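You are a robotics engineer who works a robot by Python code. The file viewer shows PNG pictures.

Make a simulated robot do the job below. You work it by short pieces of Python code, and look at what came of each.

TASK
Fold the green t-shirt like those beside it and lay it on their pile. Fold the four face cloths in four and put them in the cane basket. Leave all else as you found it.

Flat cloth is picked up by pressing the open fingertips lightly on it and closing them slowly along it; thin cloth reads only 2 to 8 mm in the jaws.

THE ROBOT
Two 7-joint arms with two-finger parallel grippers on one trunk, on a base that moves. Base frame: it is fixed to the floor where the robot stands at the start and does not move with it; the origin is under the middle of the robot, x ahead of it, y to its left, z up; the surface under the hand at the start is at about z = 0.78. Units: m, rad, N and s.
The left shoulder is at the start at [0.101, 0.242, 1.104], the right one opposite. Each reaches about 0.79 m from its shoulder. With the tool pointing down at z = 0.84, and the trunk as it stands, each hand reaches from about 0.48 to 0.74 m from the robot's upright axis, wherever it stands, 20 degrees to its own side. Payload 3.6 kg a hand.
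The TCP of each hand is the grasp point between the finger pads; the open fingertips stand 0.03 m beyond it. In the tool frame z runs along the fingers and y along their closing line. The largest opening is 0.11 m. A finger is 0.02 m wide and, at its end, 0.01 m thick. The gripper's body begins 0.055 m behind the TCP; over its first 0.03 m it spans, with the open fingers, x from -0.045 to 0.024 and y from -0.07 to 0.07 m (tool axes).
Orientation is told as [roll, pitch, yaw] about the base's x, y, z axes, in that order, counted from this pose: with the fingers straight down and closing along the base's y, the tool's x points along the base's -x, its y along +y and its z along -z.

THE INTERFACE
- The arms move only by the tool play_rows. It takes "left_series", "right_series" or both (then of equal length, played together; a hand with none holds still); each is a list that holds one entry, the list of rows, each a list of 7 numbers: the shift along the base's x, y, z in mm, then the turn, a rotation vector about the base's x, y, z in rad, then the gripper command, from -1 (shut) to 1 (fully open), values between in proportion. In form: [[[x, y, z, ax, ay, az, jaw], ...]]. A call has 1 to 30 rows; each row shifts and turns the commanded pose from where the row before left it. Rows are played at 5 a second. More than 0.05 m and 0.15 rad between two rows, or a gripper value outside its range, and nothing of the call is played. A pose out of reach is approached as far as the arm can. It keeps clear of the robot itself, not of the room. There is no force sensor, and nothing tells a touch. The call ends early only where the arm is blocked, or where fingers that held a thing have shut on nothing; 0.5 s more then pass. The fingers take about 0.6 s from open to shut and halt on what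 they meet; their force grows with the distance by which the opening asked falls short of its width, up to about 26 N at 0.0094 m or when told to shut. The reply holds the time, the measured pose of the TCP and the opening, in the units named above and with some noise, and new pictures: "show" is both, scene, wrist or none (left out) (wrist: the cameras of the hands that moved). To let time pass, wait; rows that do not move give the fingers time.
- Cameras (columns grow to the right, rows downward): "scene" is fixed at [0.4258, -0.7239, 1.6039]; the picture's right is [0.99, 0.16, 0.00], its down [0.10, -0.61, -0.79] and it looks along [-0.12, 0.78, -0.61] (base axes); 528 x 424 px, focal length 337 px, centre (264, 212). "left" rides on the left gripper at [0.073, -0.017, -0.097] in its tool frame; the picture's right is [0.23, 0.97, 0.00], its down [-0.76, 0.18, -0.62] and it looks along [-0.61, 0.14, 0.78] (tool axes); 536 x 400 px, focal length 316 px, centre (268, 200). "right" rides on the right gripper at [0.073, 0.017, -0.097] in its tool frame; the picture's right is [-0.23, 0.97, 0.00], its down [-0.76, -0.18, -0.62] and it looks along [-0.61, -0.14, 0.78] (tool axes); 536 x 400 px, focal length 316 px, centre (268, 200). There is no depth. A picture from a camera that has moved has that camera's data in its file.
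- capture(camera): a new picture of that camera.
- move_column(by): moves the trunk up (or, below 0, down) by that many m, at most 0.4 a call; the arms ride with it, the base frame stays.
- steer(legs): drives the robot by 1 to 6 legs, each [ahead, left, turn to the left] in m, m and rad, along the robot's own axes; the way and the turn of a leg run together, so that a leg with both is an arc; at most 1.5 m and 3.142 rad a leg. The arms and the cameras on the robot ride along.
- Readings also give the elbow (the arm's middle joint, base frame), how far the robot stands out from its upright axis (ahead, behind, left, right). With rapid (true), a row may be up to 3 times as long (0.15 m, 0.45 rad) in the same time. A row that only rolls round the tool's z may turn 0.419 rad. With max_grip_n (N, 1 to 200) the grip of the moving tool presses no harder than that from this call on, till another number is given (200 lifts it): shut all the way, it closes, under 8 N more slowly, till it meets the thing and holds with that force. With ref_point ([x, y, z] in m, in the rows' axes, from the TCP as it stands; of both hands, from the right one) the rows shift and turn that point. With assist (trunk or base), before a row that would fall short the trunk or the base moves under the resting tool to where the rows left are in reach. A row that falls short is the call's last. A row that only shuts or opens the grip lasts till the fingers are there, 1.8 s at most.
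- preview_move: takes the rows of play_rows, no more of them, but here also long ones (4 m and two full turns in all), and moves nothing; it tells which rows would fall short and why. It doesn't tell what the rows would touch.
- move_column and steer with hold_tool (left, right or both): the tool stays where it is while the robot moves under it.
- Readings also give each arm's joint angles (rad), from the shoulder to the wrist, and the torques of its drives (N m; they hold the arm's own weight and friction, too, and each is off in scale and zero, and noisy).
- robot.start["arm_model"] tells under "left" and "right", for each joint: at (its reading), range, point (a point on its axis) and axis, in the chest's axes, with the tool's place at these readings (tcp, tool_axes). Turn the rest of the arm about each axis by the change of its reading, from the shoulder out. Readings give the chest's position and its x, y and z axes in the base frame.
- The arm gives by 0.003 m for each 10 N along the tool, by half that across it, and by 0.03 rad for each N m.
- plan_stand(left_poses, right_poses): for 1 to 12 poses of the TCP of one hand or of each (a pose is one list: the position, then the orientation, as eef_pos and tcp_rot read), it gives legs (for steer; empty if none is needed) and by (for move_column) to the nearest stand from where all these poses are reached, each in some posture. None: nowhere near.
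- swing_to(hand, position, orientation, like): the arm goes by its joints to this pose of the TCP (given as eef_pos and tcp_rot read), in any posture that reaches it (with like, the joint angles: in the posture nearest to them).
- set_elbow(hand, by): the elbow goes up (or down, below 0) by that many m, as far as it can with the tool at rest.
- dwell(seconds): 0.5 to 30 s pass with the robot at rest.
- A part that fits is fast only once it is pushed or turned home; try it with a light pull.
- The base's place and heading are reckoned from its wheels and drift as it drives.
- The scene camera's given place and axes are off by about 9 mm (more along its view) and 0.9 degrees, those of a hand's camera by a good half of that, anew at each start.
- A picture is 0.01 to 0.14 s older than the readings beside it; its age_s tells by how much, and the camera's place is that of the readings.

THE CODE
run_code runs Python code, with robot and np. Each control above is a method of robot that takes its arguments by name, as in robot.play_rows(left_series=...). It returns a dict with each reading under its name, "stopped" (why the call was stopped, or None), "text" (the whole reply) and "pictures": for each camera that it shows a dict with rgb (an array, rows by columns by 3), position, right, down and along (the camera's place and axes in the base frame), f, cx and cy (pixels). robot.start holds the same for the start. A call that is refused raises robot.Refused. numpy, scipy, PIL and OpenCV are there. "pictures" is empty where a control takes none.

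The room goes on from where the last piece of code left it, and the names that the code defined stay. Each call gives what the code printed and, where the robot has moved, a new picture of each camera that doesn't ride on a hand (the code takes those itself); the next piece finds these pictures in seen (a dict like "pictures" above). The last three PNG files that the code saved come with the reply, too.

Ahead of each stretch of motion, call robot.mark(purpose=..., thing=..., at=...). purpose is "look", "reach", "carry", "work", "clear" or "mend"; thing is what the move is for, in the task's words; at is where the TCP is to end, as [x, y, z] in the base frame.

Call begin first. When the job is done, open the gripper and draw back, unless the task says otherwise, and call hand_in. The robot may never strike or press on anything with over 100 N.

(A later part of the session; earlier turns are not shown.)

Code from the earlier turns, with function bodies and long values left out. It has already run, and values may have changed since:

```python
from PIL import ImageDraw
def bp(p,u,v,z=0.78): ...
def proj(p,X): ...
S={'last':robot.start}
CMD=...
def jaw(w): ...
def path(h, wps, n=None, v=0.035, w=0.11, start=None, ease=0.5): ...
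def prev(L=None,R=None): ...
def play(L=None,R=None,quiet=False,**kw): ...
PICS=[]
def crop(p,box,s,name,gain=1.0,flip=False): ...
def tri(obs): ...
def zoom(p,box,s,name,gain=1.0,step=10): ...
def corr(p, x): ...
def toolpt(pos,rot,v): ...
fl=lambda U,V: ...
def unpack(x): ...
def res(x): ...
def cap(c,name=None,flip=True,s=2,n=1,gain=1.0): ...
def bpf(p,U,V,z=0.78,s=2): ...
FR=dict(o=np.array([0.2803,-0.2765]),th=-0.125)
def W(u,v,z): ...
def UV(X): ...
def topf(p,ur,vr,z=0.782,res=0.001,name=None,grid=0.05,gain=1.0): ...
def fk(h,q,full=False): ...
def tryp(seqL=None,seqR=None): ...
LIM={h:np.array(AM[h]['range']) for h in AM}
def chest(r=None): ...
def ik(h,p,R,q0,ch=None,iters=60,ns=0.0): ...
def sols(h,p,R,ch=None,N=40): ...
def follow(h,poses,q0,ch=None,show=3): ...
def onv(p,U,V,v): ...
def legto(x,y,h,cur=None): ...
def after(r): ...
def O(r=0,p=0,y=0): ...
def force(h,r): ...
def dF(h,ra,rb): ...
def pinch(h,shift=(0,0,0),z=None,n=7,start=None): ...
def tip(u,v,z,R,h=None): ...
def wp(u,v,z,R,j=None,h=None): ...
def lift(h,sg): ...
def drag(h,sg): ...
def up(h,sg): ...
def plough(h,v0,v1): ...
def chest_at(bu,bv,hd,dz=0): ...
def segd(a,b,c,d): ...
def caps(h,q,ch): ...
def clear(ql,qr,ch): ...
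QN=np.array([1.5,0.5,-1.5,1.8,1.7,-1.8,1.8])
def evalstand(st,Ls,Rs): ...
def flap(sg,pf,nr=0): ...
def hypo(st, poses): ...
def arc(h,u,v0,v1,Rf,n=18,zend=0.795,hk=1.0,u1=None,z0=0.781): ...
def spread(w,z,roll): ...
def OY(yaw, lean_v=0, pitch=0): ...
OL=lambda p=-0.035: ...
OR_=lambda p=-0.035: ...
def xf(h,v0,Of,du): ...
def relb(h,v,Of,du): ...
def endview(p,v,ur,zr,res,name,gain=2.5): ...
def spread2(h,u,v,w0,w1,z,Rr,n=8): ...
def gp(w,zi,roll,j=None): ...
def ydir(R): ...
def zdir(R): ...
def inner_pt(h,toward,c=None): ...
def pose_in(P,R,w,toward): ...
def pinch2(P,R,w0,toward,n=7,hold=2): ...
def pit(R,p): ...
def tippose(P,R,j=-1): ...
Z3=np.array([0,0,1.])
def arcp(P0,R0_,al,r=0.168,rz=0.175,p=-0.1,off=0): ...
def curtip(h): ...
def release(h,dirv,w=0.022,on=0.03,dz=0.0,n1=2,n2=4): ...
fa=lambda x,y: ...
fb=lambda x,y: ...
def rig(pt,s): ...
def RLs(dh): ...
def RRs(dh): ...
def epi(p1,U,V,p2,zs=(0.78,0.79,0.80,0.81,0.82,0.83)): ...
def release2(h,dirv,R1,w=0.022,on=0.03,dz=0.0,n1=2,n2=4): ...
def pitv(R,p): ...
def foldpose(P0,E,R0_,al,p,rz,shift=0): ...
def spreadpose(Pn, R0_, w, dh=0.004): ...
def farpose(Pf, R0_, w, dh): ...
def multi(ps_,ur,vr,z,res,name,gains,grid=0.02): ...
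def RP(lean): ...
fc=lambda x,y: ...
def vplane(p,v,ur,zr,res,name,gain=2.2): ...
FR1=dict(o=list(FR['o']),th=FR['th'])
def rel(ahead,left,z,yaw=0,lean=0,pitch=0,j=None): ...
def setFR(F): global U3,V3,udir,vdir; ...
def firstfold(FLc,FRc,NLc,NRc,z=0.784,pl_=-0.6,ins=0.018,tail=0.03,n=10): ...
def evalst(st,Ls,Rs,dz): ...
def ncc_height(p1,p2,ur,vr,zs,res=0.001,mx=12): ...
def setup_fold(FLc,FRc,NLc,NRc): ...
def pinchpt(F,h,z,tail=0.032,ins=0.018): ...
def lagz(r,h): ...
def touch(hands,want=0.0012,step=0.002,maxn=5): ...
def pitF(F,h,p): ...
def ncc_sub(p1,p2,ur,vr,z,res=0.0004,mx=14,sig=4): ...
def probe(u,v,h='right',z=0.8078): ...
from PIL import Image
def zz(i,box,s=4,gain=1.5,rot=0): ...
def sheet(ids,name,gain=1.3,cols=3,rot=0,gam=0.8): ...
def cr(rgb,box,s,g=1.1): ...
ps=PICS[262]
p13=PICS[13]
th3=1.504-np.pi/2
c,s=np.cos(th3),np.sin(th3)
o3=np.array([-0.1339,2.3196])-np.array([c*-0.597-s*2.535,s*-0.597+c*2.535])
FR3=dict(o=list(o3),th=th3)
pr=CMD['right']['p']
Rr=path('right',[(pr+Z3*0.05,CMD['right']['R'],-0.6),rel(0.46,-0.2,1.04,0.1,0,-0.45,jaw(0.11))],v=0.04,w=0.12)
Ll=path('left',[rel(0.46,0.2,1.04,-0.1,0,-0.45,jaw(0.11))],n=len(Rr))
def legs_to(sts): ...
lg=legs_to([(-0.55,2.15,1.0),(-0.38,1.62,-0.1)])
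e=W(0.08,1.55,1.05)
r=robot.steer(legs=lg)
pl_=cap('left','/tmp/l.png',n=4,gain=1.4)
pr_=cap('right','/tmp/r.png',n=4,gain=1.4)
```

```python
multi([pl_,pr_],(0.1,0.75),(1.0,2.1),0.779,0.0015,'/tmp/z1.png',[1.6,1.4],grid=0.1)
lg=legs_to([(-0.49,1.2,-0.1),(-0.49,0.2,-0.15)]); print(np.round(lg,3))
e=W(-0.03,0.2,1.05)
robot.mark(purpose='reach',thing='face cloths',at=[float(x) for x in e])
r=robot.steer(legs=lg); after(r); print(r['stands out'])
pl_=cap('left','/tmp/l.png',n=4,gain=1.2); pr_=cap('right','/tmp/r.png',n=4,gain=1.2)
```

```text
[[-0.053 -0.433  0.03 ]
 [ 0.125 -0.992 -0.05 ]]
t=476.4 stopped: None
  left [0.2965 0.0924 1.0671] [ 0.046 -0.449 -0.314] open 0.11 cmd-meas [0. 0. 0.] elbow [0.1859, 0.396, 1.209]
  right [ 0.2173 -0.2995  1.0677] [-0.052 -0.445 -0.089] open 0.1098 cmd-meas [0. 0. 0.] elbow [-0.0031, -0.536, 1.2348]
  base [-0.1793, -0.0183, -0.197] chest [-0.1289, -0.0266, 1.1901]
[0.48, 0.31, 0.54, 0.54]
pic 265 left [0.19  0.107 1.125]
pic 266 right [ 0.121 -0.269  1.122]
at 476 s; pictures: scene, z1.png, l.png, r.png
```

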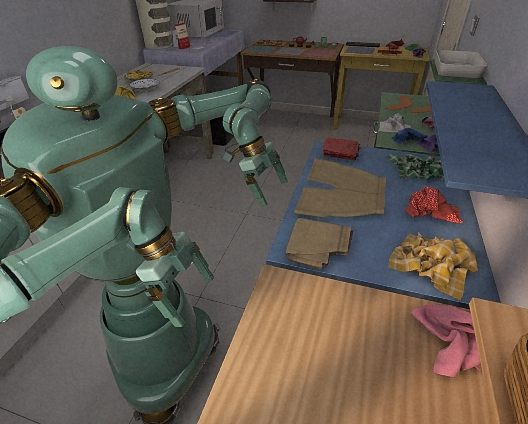

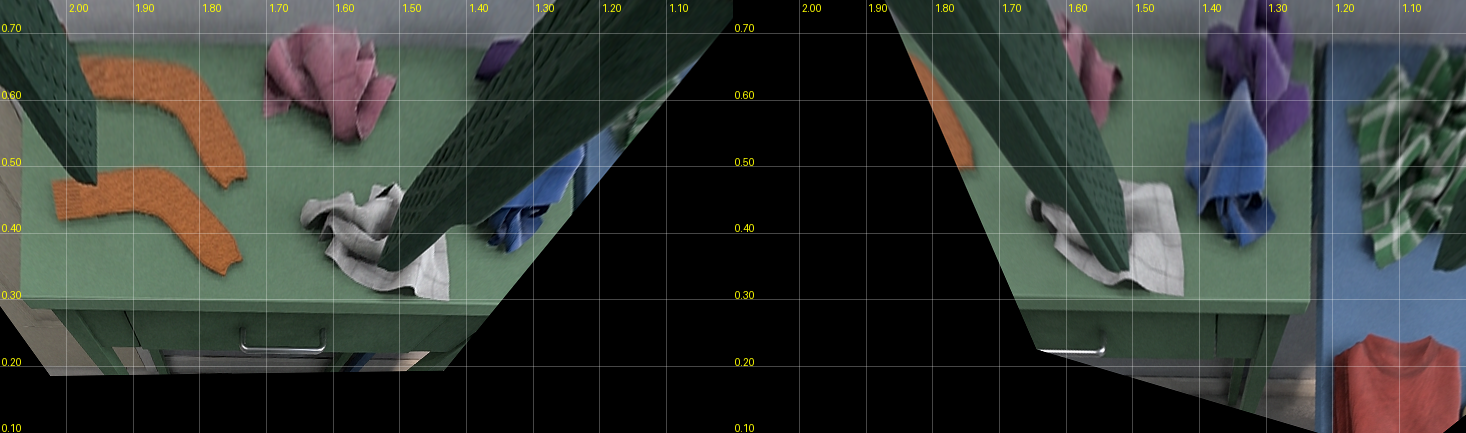

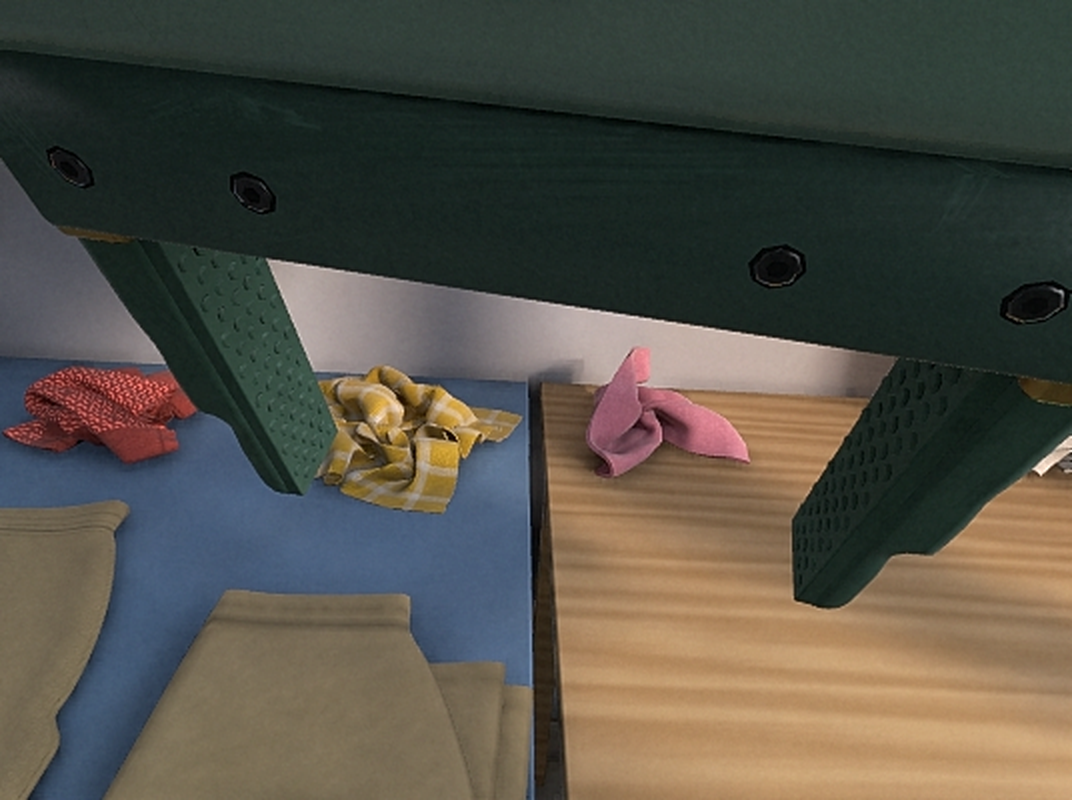

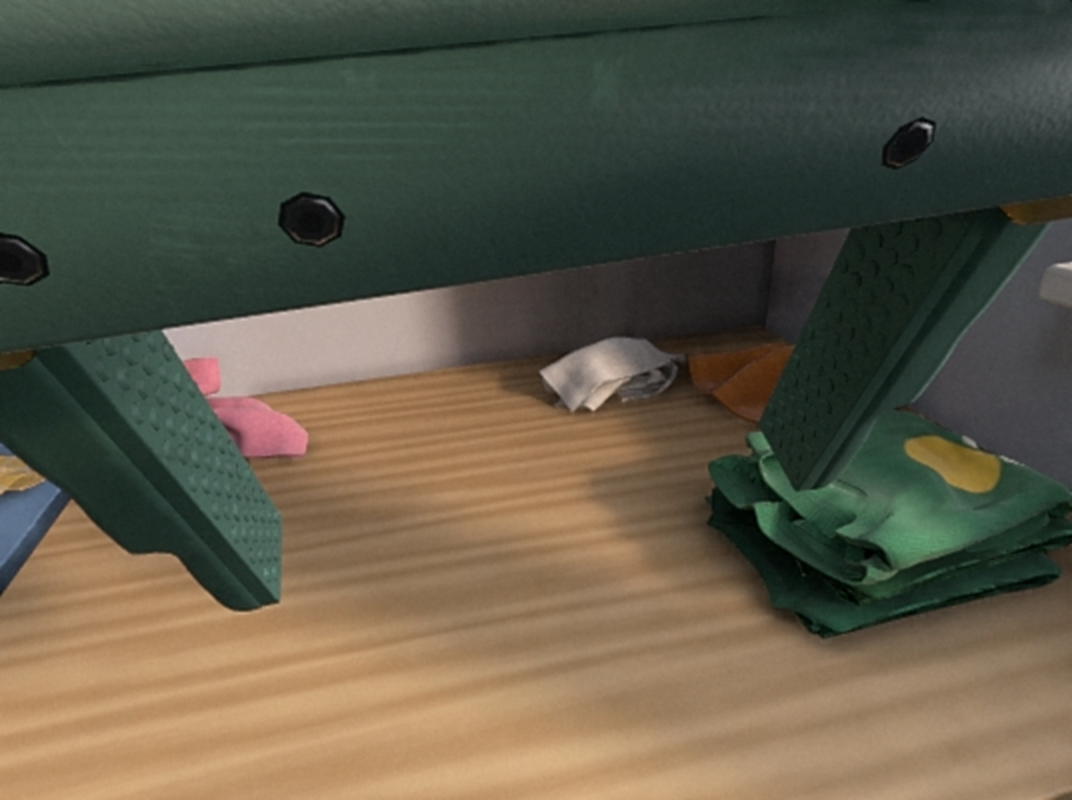

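```python
topf(pl_,(-0.1,0.75),(-0.3,0.6),z=0.7785,res=0.001,name='/tmp/z1.png',grid=0.05,gain=1.2)
topf(pr_,(-0.1,0.75),(-0.65,0.35),z=0.7785,res=0.001,name='/tmp/z2.png',grid=0.05,gain=1.3)
setFR(FR1)
topf(PICS[262],(-0.1,0.75),(-0.3,0.6),z=0.7785,res=0.001,name='/tmp/z3.png',grid=0.05,gain=1.2)
setFR(FR3)
```

```text
at 476 s; pictures: z1.png, z2.png, z3.png
```

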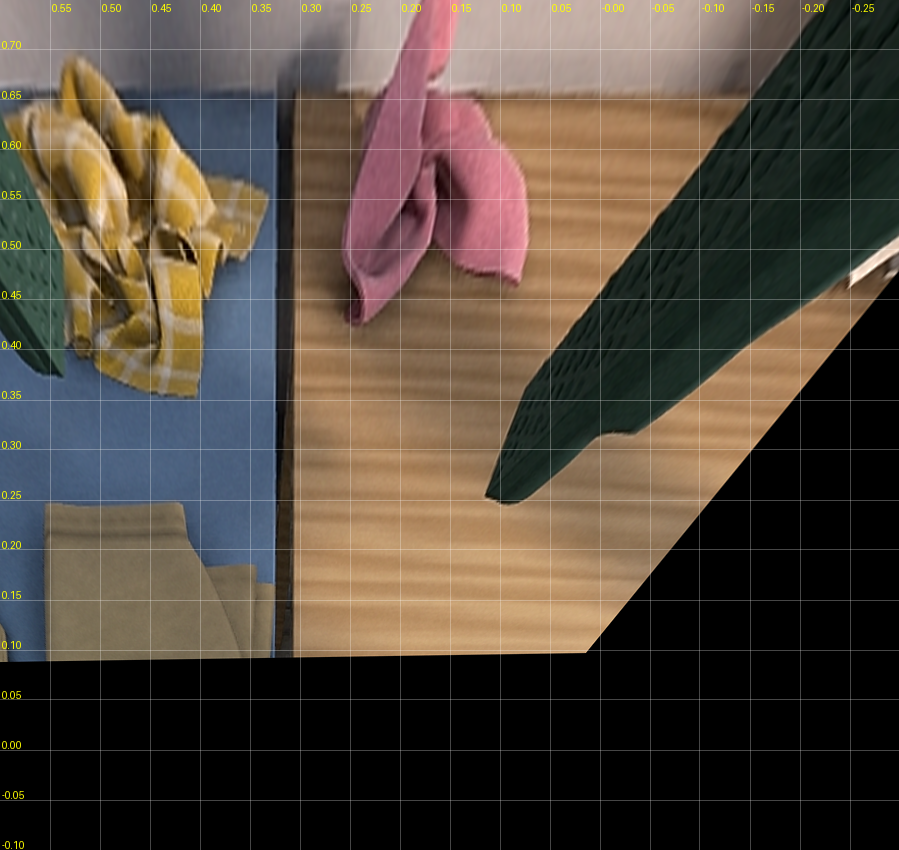

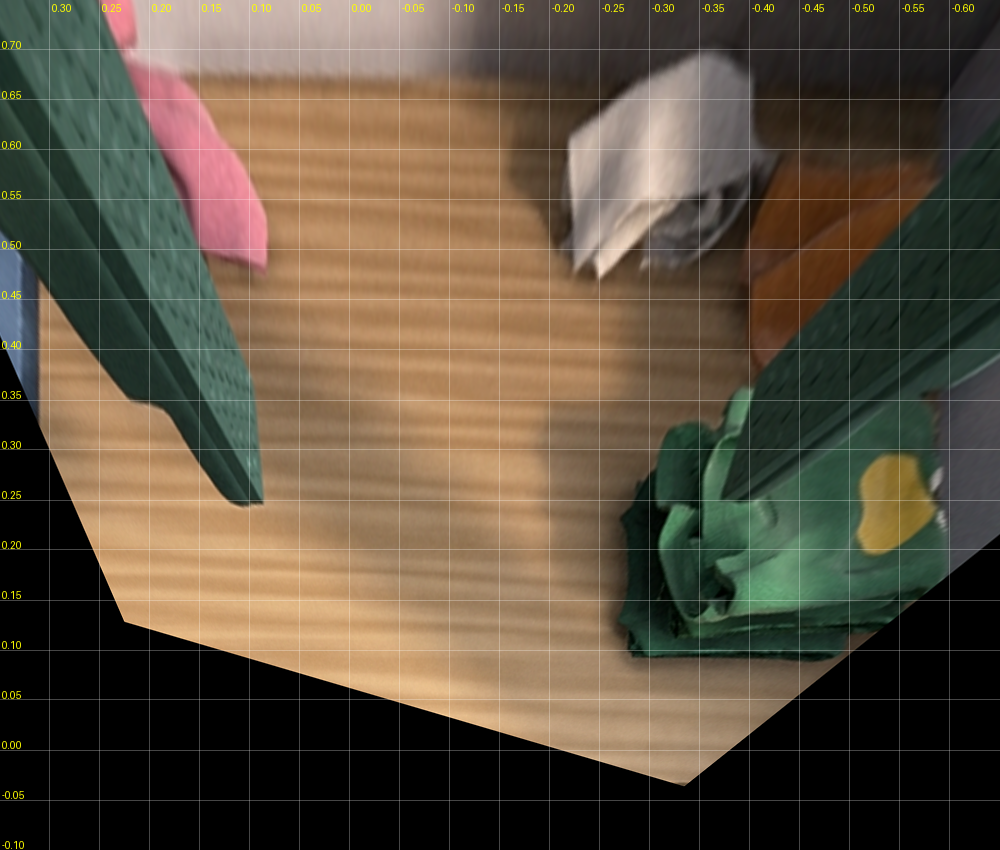

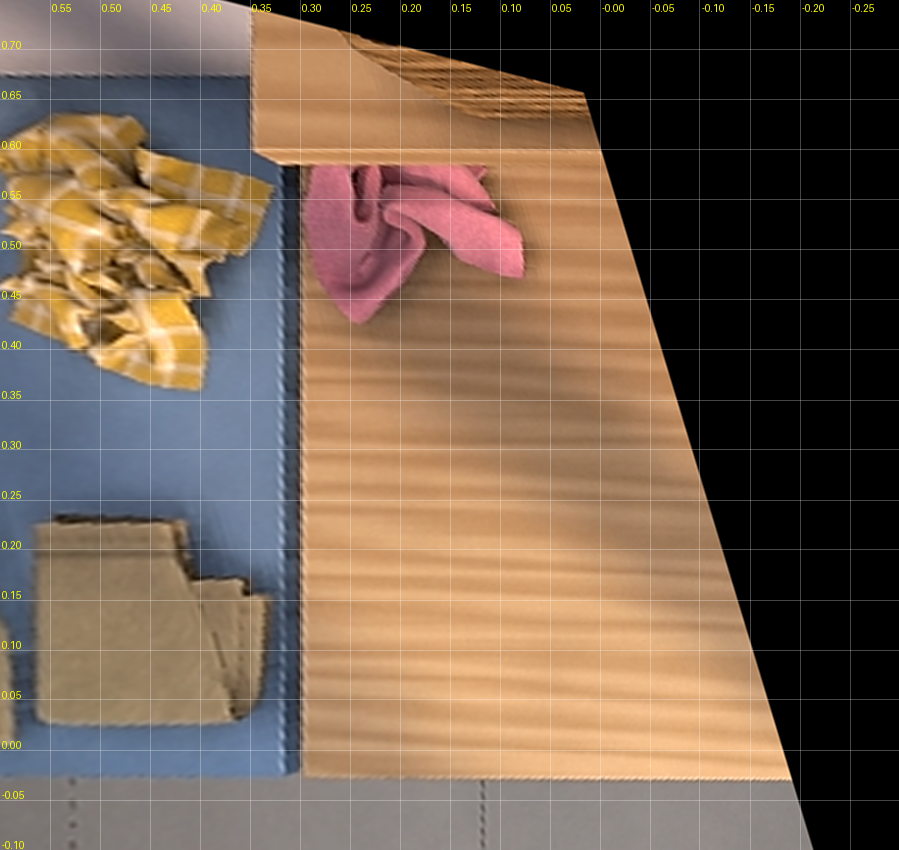

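```python
o=W(-0.003,0.010,0); FR3=dict(o=[o[0],o[1]],th=th3); setFR(FR3)
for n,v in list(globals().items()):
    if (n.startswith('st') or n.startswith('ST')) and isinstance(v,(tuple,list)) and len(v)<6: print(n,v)
import linecache,re
print(play.__code__.co_filename)
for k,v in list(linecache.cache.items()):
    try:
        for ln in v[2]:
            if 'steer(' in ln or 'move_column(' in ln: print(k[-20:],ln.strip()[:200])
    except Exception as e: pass
crop(pl_,(140,150,260,240),10,'/tmp/z1.png',gain=1.3,flip=True)
crop(pr_,(130,180,280,245),9,'/tmp/z2.png',gain=1.8,flip=True)
```

```text
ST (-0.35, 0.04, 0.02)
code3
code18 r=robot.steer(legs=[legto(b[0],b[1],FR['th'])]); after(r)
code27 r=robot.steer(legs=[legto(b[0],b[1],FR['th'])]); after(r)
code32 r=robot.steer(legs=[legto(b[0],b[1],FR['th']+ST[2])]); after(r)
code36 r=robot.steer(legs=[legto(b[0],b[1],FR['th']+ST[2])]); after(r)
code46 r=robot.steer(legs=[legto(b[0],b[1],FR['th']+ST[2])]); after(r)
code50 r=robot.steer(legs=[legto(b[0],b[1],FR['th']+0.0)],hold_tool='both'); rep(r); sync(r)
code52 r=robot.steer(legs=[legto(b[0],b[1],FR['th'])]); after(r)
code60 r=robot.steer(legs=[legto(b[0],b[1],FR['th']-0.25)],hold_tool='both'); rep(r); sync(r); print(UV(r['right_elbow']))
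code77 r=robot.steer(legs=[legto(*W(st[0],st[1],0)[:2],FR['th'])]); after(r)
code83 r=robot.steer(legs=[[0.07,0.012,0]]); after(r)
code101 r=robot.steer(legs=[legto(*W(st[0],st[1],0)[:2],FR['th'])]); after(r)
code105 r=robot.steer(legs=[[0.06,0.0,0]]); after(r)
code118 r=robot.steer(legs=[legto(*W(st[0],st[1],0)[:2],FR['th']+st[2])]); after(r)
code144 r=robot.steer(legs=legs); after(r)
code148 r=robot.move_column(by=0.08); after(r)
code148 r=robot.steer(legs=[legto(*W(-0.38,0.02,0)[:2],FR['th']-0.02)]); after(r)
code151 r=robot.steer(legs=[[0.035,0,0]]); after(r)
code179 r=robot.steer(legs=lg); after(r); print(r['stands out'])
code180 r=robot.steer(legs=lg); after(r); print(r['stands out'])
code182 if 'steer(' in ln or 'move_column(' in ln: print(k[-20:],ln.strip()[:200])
at 476 s; pictures: z1.png, z2.png
```

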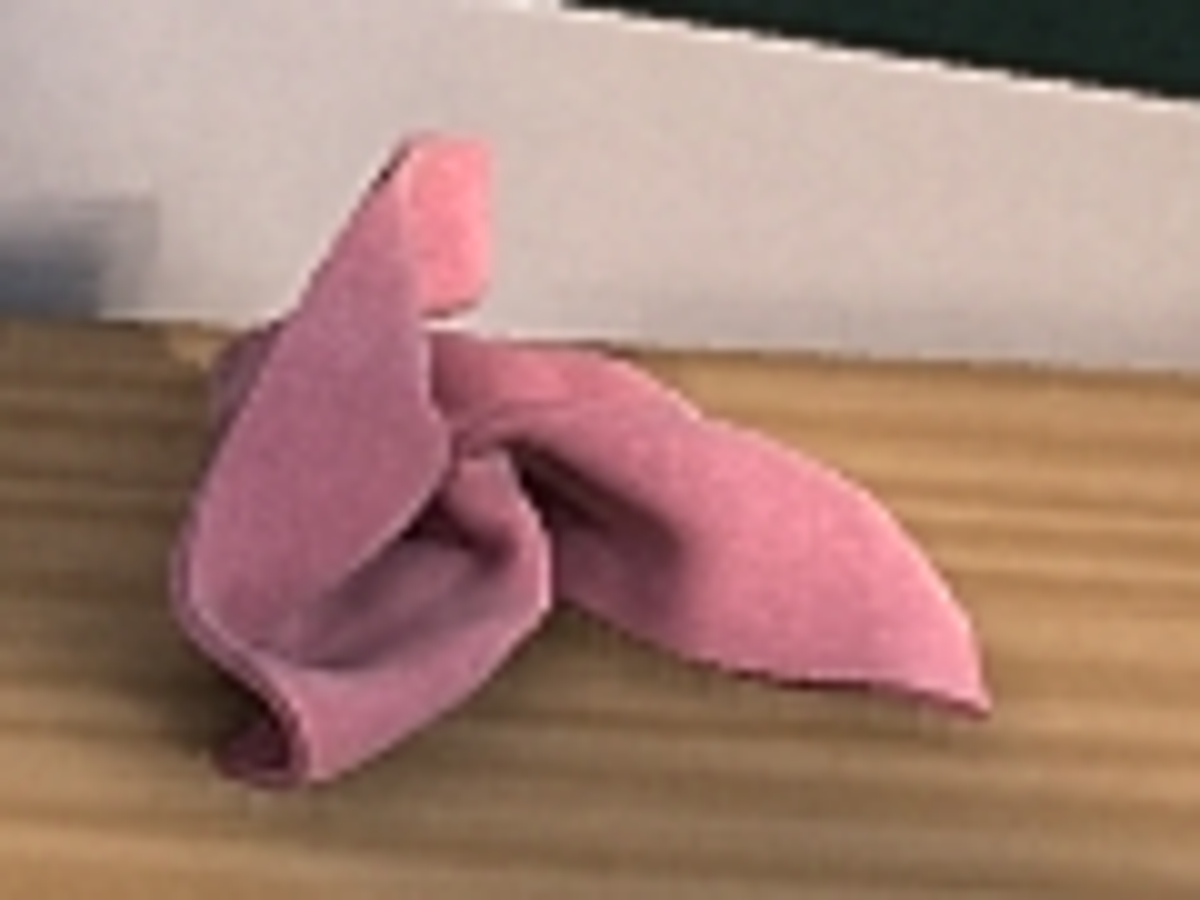

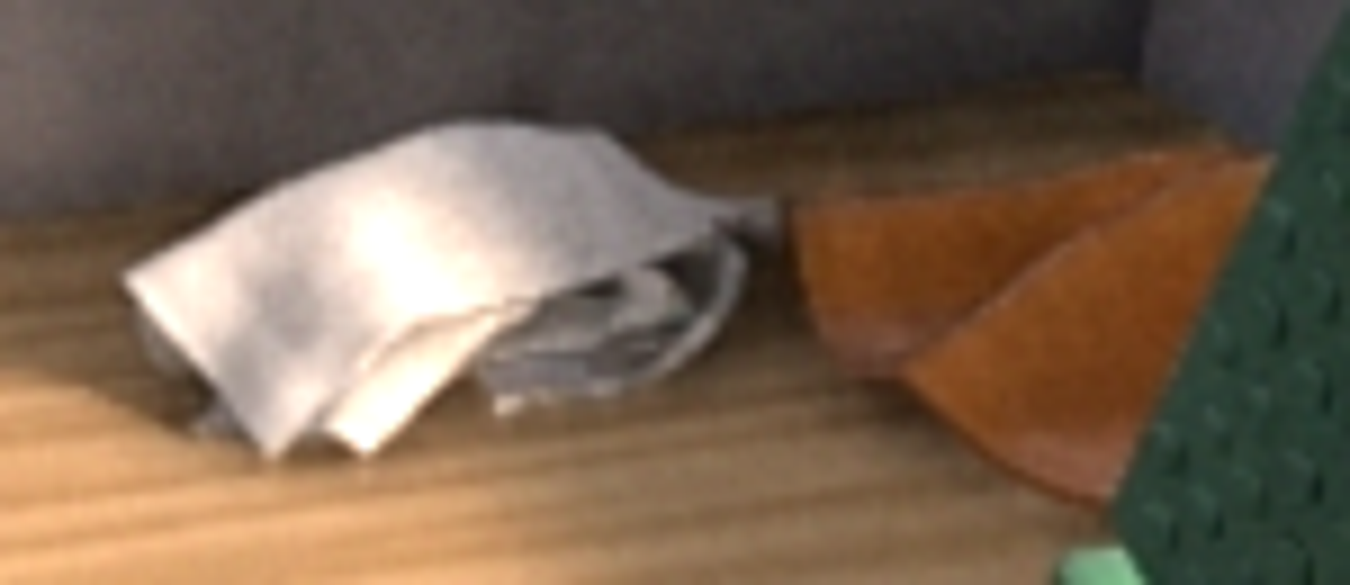

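```python
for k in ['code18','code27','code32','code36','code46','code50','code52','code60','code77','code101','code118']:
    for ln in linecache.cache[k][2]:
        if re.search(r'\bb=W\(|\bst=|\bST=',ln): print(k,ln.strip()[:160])
# pink views
for i in (74,141,136,113): 
    print(i,PICS[i]['cam'],PICS[i]['position'].round(3))
crop(PICS[74],(325,0,536,240),5,'/tmp/z1.png',gain=1.4,flip=True)
crop(PICS[136],(40,70,220,220),6,'/tmp/z2.png',gain=1.2,flip=True)
crop(PICS[30],(150,70,430,270),4,'/tmp/z3.png',gain=1.2,flip=True)
```

```text
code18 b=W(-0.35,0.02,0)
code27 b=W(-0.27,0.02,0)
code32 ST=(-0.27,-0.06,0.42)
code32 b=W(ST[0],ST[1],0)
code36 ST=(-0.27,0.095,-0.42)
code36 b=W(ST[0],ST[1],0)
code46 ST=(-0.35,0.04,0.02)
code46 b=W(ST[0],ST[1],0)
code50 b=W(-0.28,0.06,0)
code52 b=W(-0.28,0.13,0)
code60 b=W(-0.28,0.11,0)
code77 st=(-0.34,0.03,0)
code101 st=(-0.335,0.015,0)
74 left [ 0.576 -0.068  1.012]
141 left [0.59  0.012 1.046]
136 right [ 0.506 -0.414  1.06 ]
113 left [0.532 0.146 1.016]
at 476 s; pictures: z1.png, z2.png, z3.png
```

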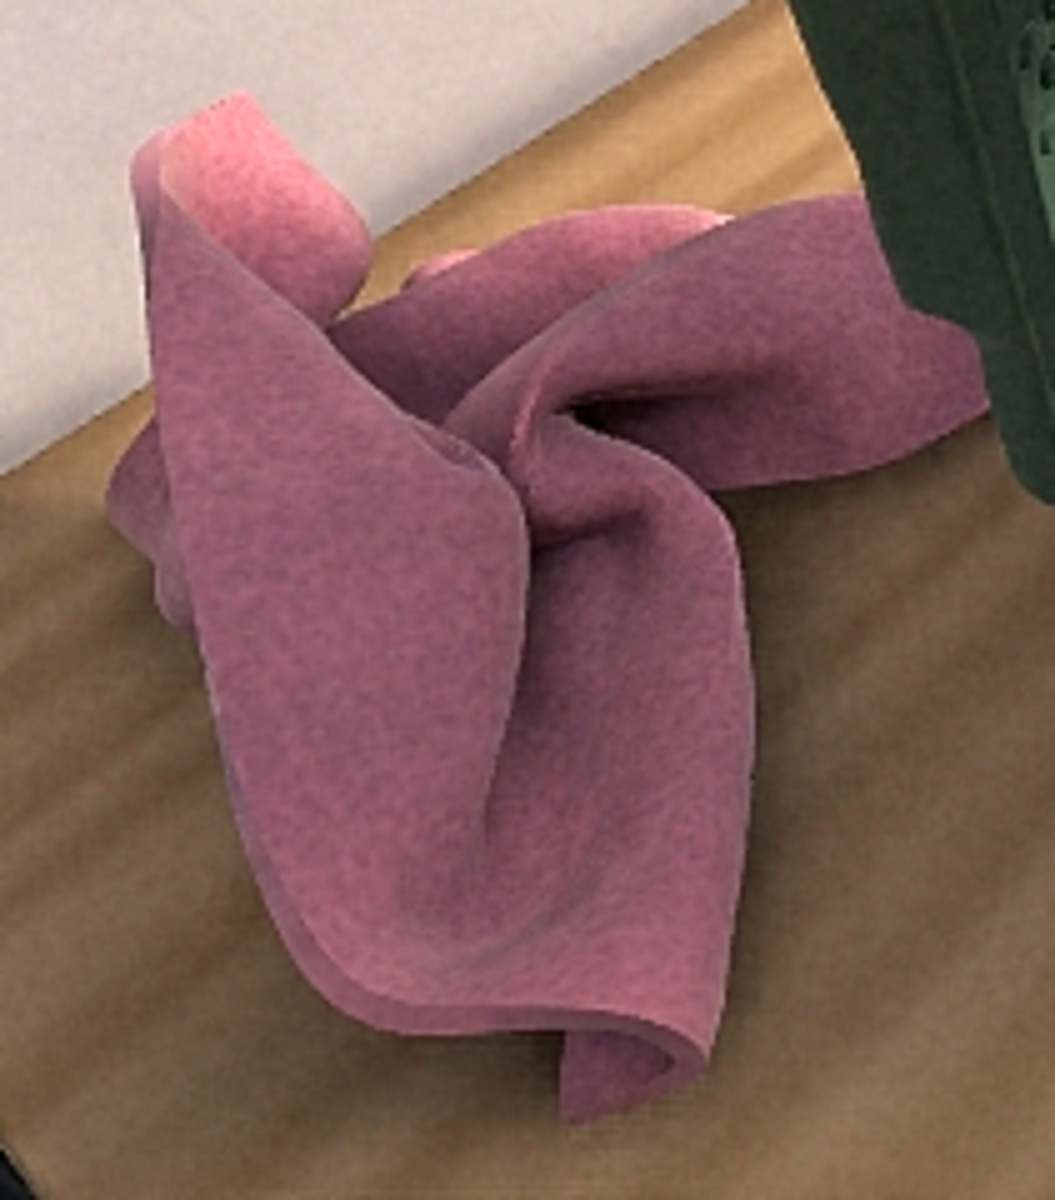

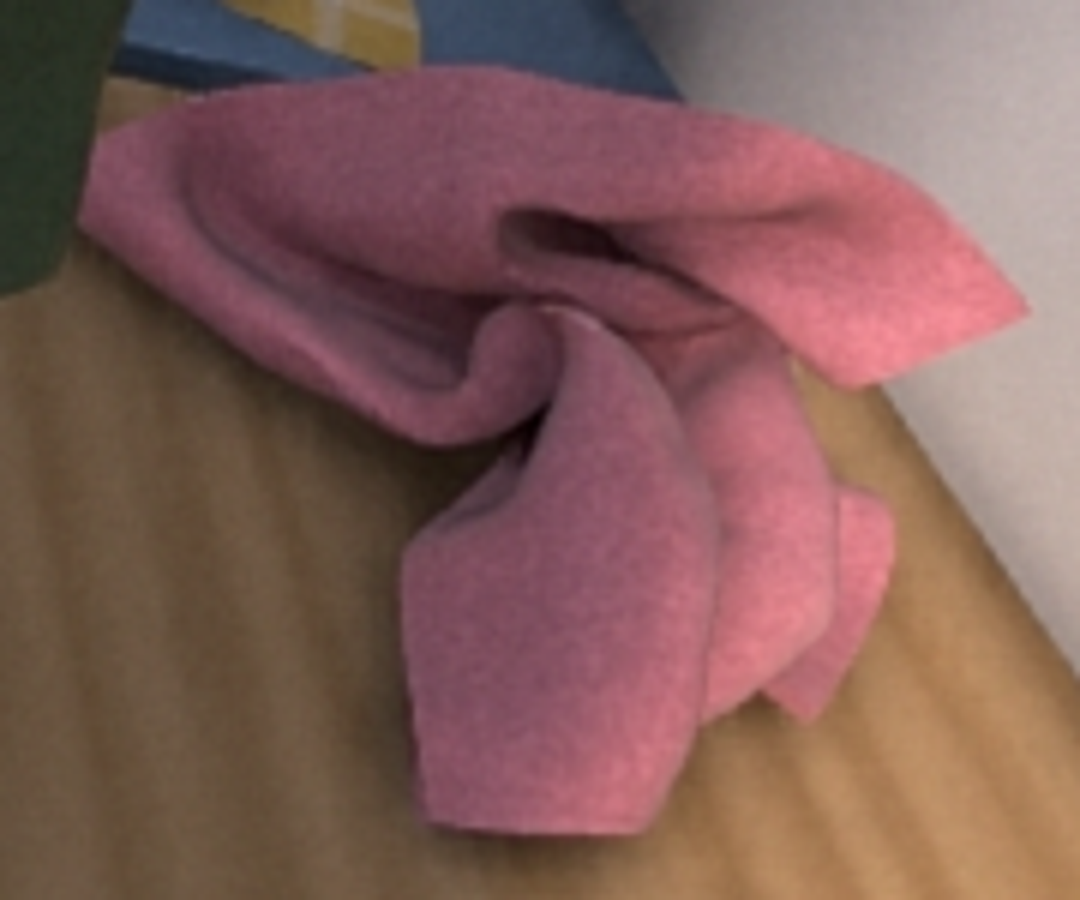

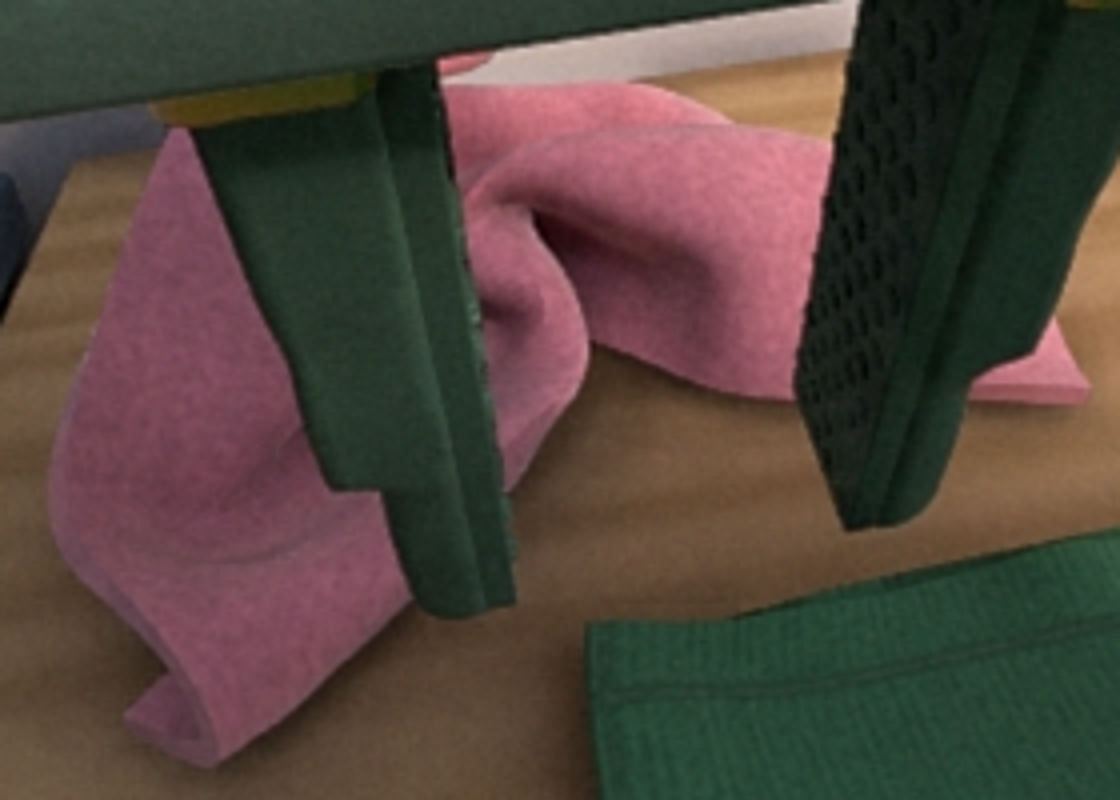

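```python
def cx(box,s,X,Y): return box[2]-X/s,box[3]-Y/s
b30=(150,70,430,270); b136=(40,70,220,220); b74=(325,0,536,240)
setFR(FR1)
for nm,obs in dict(A=[(PICS[30],*cx(b30,4,1090,395)),(PICS[136],*cx(b136,6,430,828))],
   B=[(PICS[30],*cx(b30,4,125,715)),(PICS[74],*cx(b74,5,563,1120))],
   curl=[(PICS[30],*cx(b30,4,218,755)),(PICS[74],*cx(b74,5,710,1060)),(PICS[136],*cx(b136,6,80,215))],
   C=[(PICS[74],*cx(b74,5,245,92)),(PICS[136],*cx(b136,6,1028,312))]).items():
    X,e=tri(obs); print(nm,UV(X).round(3),e)
multi([PICS[74],PICS[141],PICS[136]],(0.38,0.68),(0.03,0.32),0.79,0.0006,'/tmp/z1.png',[1.5,1.4,1.3],grid=0.02)
setFR(FR3)
```

```text
A [0.46  0.075 0.783] [array([-0.8, -1.7]), array([-1.1,  0.6])]
B [0.426 0.247 0.787] [array([ 1.6, -3.5]), array([0.6, 3.1])]
curl [0.418 0.231 0.785] [array([-1.9, -2.6]), array([3.5, 2.4]), array([1.1, 0.2])]
C [0.597 0.169 0.855] [array([0.3, 0.3]), array([ 0.4, -0.2])]
at 476 s; pictures: z1.png
```

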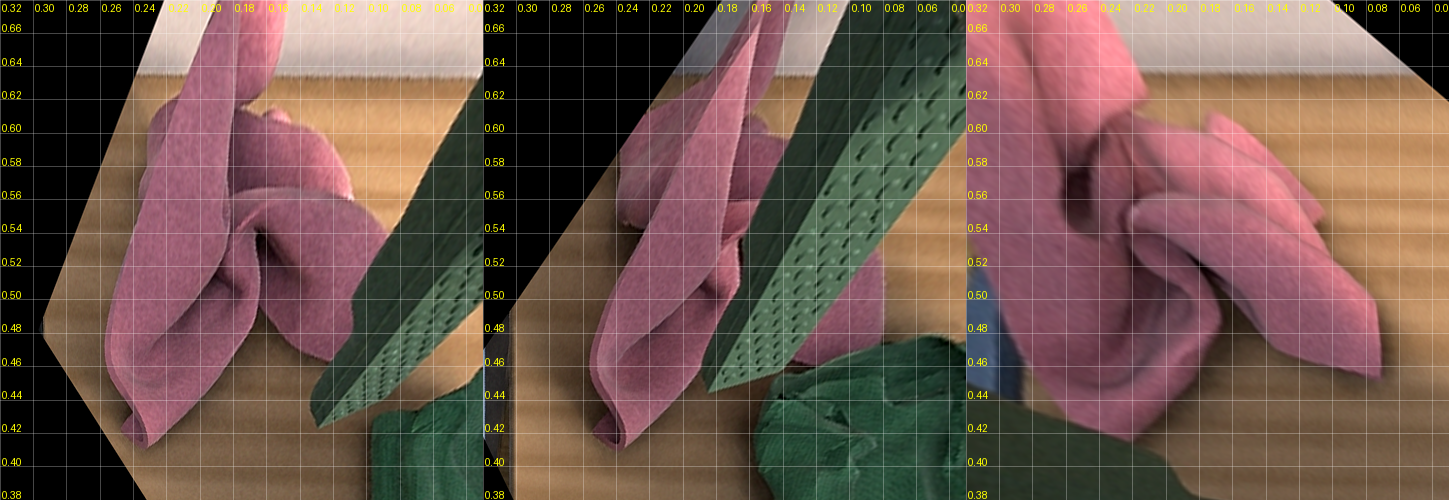

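```python
HL=lambda p=0,lean=0,y=0: OY(-np.pi/2+y,lean,p)
HR=lambda p=0,lean=0,y=0: OY(np.pi/2+y,lean,p)
def seqs(vc=0.06):
    L=[wp(0.38,0.235,0.9,HL(-0.3)),wp(0.435,0.235,0.78,HL(-0.3)),wp(0.33,0.22,0.95,HL(-0.3)),wp(0.15,vc+0.13,1.1,HL(-0.4)),wp(0.12,vc+0.13,1.07,HL(-0.4)),wp(0.32,vc+0.13,0.87,HL(0)),wp(0.2,vc+0.13,0.9,HL(-0.3)),wp(0.11,vc+0.13,0.79,HL(-0.6))]
    R=[wp(0.42,0.09,0.9,HR(-0.3)),wp(0.48,0.09,0.78,HR(-0.3)),wp(0.35,0.05,0.95,HR(-0.3)),wp(0.15,vc-0.13,1.1,HR(-0.4)),wp(0.12,vc-0.13,1.07,HR(-0.4)),wp(0.32,vc-0.13,0.87,HR(0)),wp(0.2,vc-0.13,0.9,HR(-0.3)),wp(0.11,vc-0.13,0.79,HR(-0.6))]
    return L,R
L,R=seqs()
for bu in (-0.27,-0.3,-0.33):
    for bv in (0.06,0.12):
        st=(bu,bv,0); ch=chest_at(*st,0); ql=QN.copy(); qr=QN.copy(); out=[]
        for a,b in zip(L,R):
            ql,el,El=ik('left',a[0],a[1],ql,ch,ns=0.003,iters=40); qr,er,Er=ik('right',b[0],b[1],qr,ch,ns=0.003,iters=40)
            m=min(np.minimum(ql-LIM['left'][:,0],LIM['left'][:,1]-ql).min(),np.minimum(qr-LIM['right'][:,0],LIM['right'][:,1]-qr).min())
            d=clear(ql,qr,ch); out.append('%.3f/%.2f/%.2f/%.2f'%(max(el,er),m,d[0],d[1]))
        print(st,out)
```

```text
(-0.27, 0.06, 0) ['0.000/0.22/0.03/0.16', '0.047/0.00/0.05/0.11', '1.016/0.00/0.37/0.26', '0.900/0.00/0.34/0.10', '0.975/0.00/0.32/0.07', '1.061/0.00/0.37/0.19', '0.985/0.00/0.36/0.13', '0.886/0.00/0.31/0.03']
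(-0.27, 0.12, 0) ['0.000/0.44/0.03/0.20', '0.025/0.21/0.03/0.16', '0.000/0.63/0.05/0.24', '0.000/0.24/0.14/0.08', '0.000/0.09/0.14/0.05', '0.000/0.67/0.14/0.24', '0.000/0.23/0.14/0.12', '0.057/0.00/0.14/-0.00']
(-0.3, 0.06, 0) ['0.013/0.00/0.04/0.11', '0.071/0.04/0.06/0.12', '0.952/0.00/0.37/0.23', '0.939/0.00/0.36/0.13', '1.098/0.00/0.34/0.09', '1.311/0.00/0.37/0.22', '1.230/0.00/0.37/0.16', '1.140/0.00/0.32/0.05']
(-0.3, 0.12, 0) ['0.000/0.32/0.03/0.18', '0.051/0.00/0.04/0.13', '1.007/0.00/0.37/0.25', '0.835/0.00/0.31/0.11', '0.984/0.00/0.29/0.07', '1.075/0.00/0.37/0.19', '0.991/0.00/0.34/0.15', '0.891/0.00/0.27/0.03']
(-0.33, 0.06, 0) ['0.040/0.00/0.05/0.11', '0.096/0.00/0.07/0.11', '1.015/0.00/0.37/0.20', '0.947/0.00/0.37/0.27', '1.135/0.00/0.37/0.19', '1.133/0.00/0.37/0.19', '1.043/0.00/0.37/0.19', '0.944/0.00/0.37/0.19']
(-0.33, 0.12, 0) ['0.015/0.20/0.03/0.15', '0.078/0.23/0.05/0.16', '0.000/0.53/0.05/0.22', '0.000/0.33/0.14/0.14', '0.000/0.27/0.14/0.10', '0.000/0.48/0.14/0.21', '0.000/0.47/0.14/0.18', '0.000/0.04/0.14/0.05']
at 476 s; pictures: none, as the robot has not moved
```

```python
robot.mark(purpose='reach',thing='pink face cloth',at=[float(x) for x in W(0.18,0.12,0.98)])
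r=robot.move_column(by=-0.08); after(r)
r=robot.steer(legs=legs_to([(-0.285,0.12,0.0)])); after(r); print(r['stands out'], UV(r['robot x, y, heading'][:2]), r['chest axes'])
pl_=cap('left',n=4); pr_=cap('right',n=4)
topf(pl_,(0.2,0.7),(-0.1,0.45),z=0.7825,res=0.0007,name='/tmp/z1.png',grid=0.05,gain=1.2)
topf(pr_,(0.2,0.7),(-0.6,0.3),z=0.7825,res=0.0007,name='/tmp/z2.png',grid=0.05,gain=1.3)
```

```text
t=477.9 stopped: None
  left [0.2963 0.0918 0.9878] [ 0.047 -0.45  -0.312] open 0.11 cmd-meas [0. 0. 0.] elbow [0.2062, 0.398, 1.1432]
  right [ 0.2173 -0.3002  0.9888] [-0.054 -0.443 -0.087] open 0.1098 cmd-meas [0. 0. 0.] elbow [0.017, -0.546, 1.156]
  base [-0.1793, -0.0183, -0.197] chest [-0.1005, -0.033, 1.1091]
t=481.1 stopped: None
  left [0.4688 0.0754 0.9876] [ 0.047 -0.449 -0.176] open 0.11 cmd-meas [0. 0. 0.] elbow [0.337, 0.366, 1.143]
  right [ 0.4438 -0.3234  0.988 ] [-0.054 -0.442  0.051] open 0.1098 cmd-meas [0. 0. 0.] elbow [0.28, -0.5951, 1.1558]
  base [0.0123, -0.1002, -0.065] chest [0.0927, -0.103, 1.1092]
[0.48, 0.31, 0.54, 0.54] [-0.2866  0.1204] [[0.9724, -0.0585, -0.2258], [0.06, 0.9982, -0.0003], [0.2254, -0.0133, 0.9742]]
pic 267 left [0.361 0.075 1.046]
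pic 268 right [ 0.344 -0.306  1.043]
at 481 s; pictures: scene, z1.png, z2.png
```

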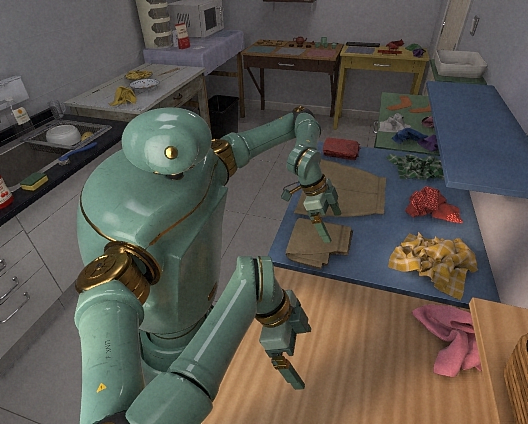

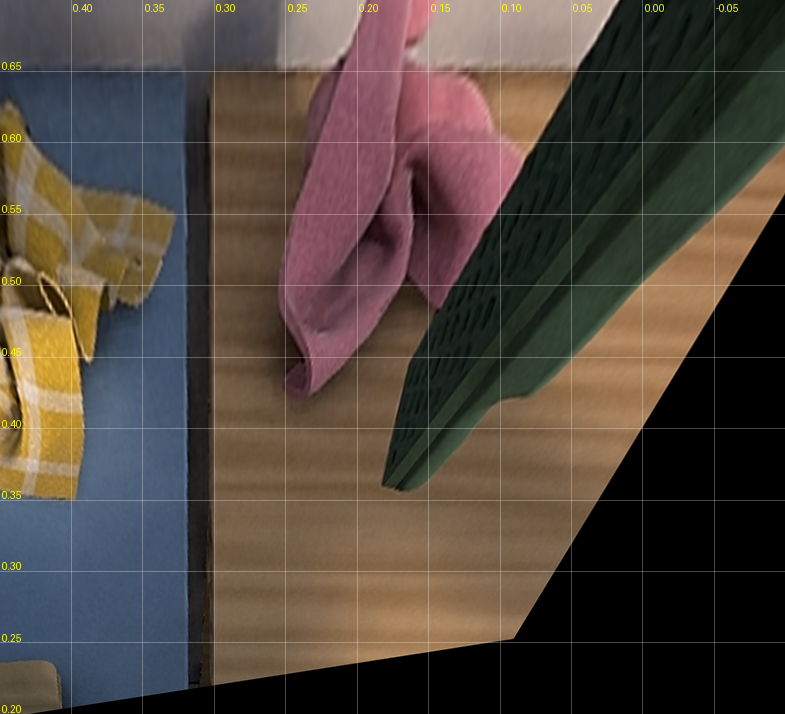

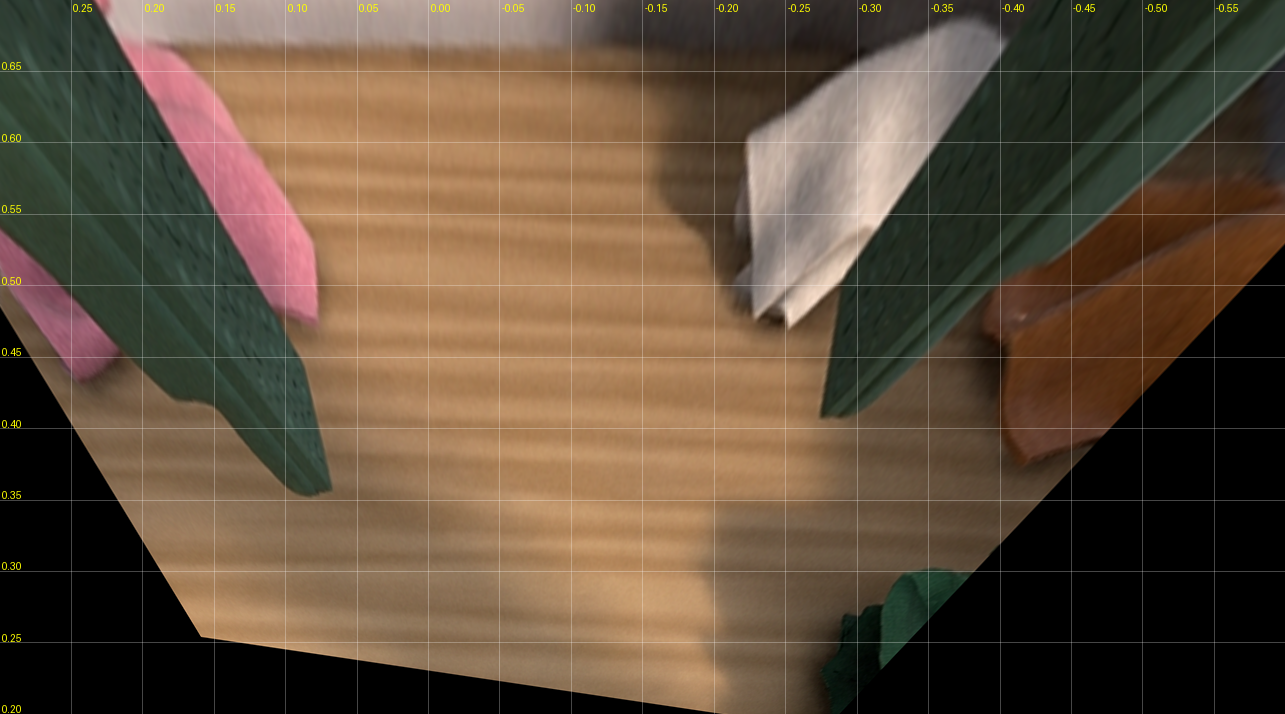

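```python
RL=O(0,-0.4,-0.75); RR=O(0,-0.6,0.1)
PL=(0.438,0.233); PR=(0.485,0.092)
def back(P,R_,d,z,h,j): 
    p=tip(P[0],P[1],z,R_,h)-zdir(R_)*d; return (p,R_,j)
Ll=path('left',[back(PL,RL,0.05,0.783,'left',jaw(0.05))],n=10)
Rr=path('right',[back(PR,RR,0.05,0.784,'right',jaw(0.05))],n=10)
r=prev(Ll+[back(PL,RL,0,0.781,'left',jaw(0.05))],Rr+[back(PR,RR,0,0.782,'right',jaw(0.05))])
ch=chest(); a=follow('left',Ll,S['last']['left_joint angles'],ch,show=9); b=follow('right',Rr,S['last']['right_joint angles'],ch,show=9)
print(clear(a[-1][0],b[-1][0],ch))
```

```text
every row is in reach
0 [0.48 0.07 0.98] err 0.000 marg 0.17 j4 [ 1.92  0.95 -1.52  2.35  1.87 -1.85  1.84] [0.34 0.36 1.13]
9 [ 0.72 -0.01  0.86] err 0.000 marg 0.72 j2 [ 1.5   0.32 -1.19  0.97  1.67 -1.47  0.24] [0.42 0.19 1.02]
0 [ 0.46 -0.31  0.98] err 0.000 marg 0.17 j4 [ 1.99  0.91 -1.61  2.34  1.86 -1.83  1.92] [ 0.29 -0.59  1.15]
9 [ 0.74 -0.18  0.85] err 0.000 marg 0.49 j2 [ 1.52  0.09 -1.37  0.93  1.18 -1.31  1.2 ] [ 0.4  -0.36  1.03]
(np.float64(0.038323434765431326), np.float64(0.2105365568723068))
at 481 s; pictures: scene
```

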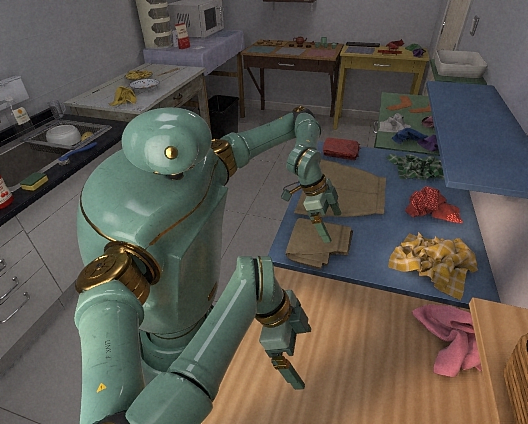

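```python
robot.mark(purpose='reach',thing='pink face cloth',at=[float(x) for x in Rr[-1][0]])
r=play(Ll,Rr)
def capm(c,name,marks=(),n=3,gain=1.2):
    p=cap(c,n=n)
    im=Image.fromarray(np.clip(p['rgb']*float(gain),0,255).astype(np.uint8)); im=im.resize((im.width*2,im.height*2),Image.LANCZOS)
    if c!='scene': im=im.rotate(180)
    d=ImageDraw.Draw(im)
    for X in marks:
        q=proj(p,X)[0]; x,y=((536-q[0])*2,(400-q[1])*2) if c!='scene' else q*2
        d.line([(x-7,y),(x+7,y)],fill=(255,255,0)); d.line([(x,y-7),(x,y+7)],fill=(255,255,0))
    im.save(name); return p
def fingerpts(P,R_,w,z=0.781): 
    y=ydir(R_); return [W(P[0],P[1],z)+y*w/2,W(P[0],P[1],z)-y*w/2]
pl_=capm('left','/tmp/l.png',fingerpts(PL,RL,0.05)); pr_=capm('right','/tmp/r.png',fingerpts(PR,RR,0.05))
```

```text
t=484.4 stopped: None
  left [ 0.721  -0.0132  0.8561] [-0.004 -0.402 -0.813] open 0.05 cmd-meas [ 0.5 -0.3  0.2] elbow [0.4259, 0.198, 1.038]
  right [ 0.7353 -0.1816  0.8522] [-0.002 -0.599  0.033] open 0.0499 cmd-meas [-0.1  0.1  0.1] elbow [0.404, -0.3651, 1.046]
  base [0.0123, -0.1003, -0.065] chest [0.0932, -0.1031, 1.1091]
pic 269 left [0.64  0.053 0.92 ]
pic 270 right [ 0.629 -0.168  0.892]
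at 484 s; pictures: scene, l.png, r.png
```

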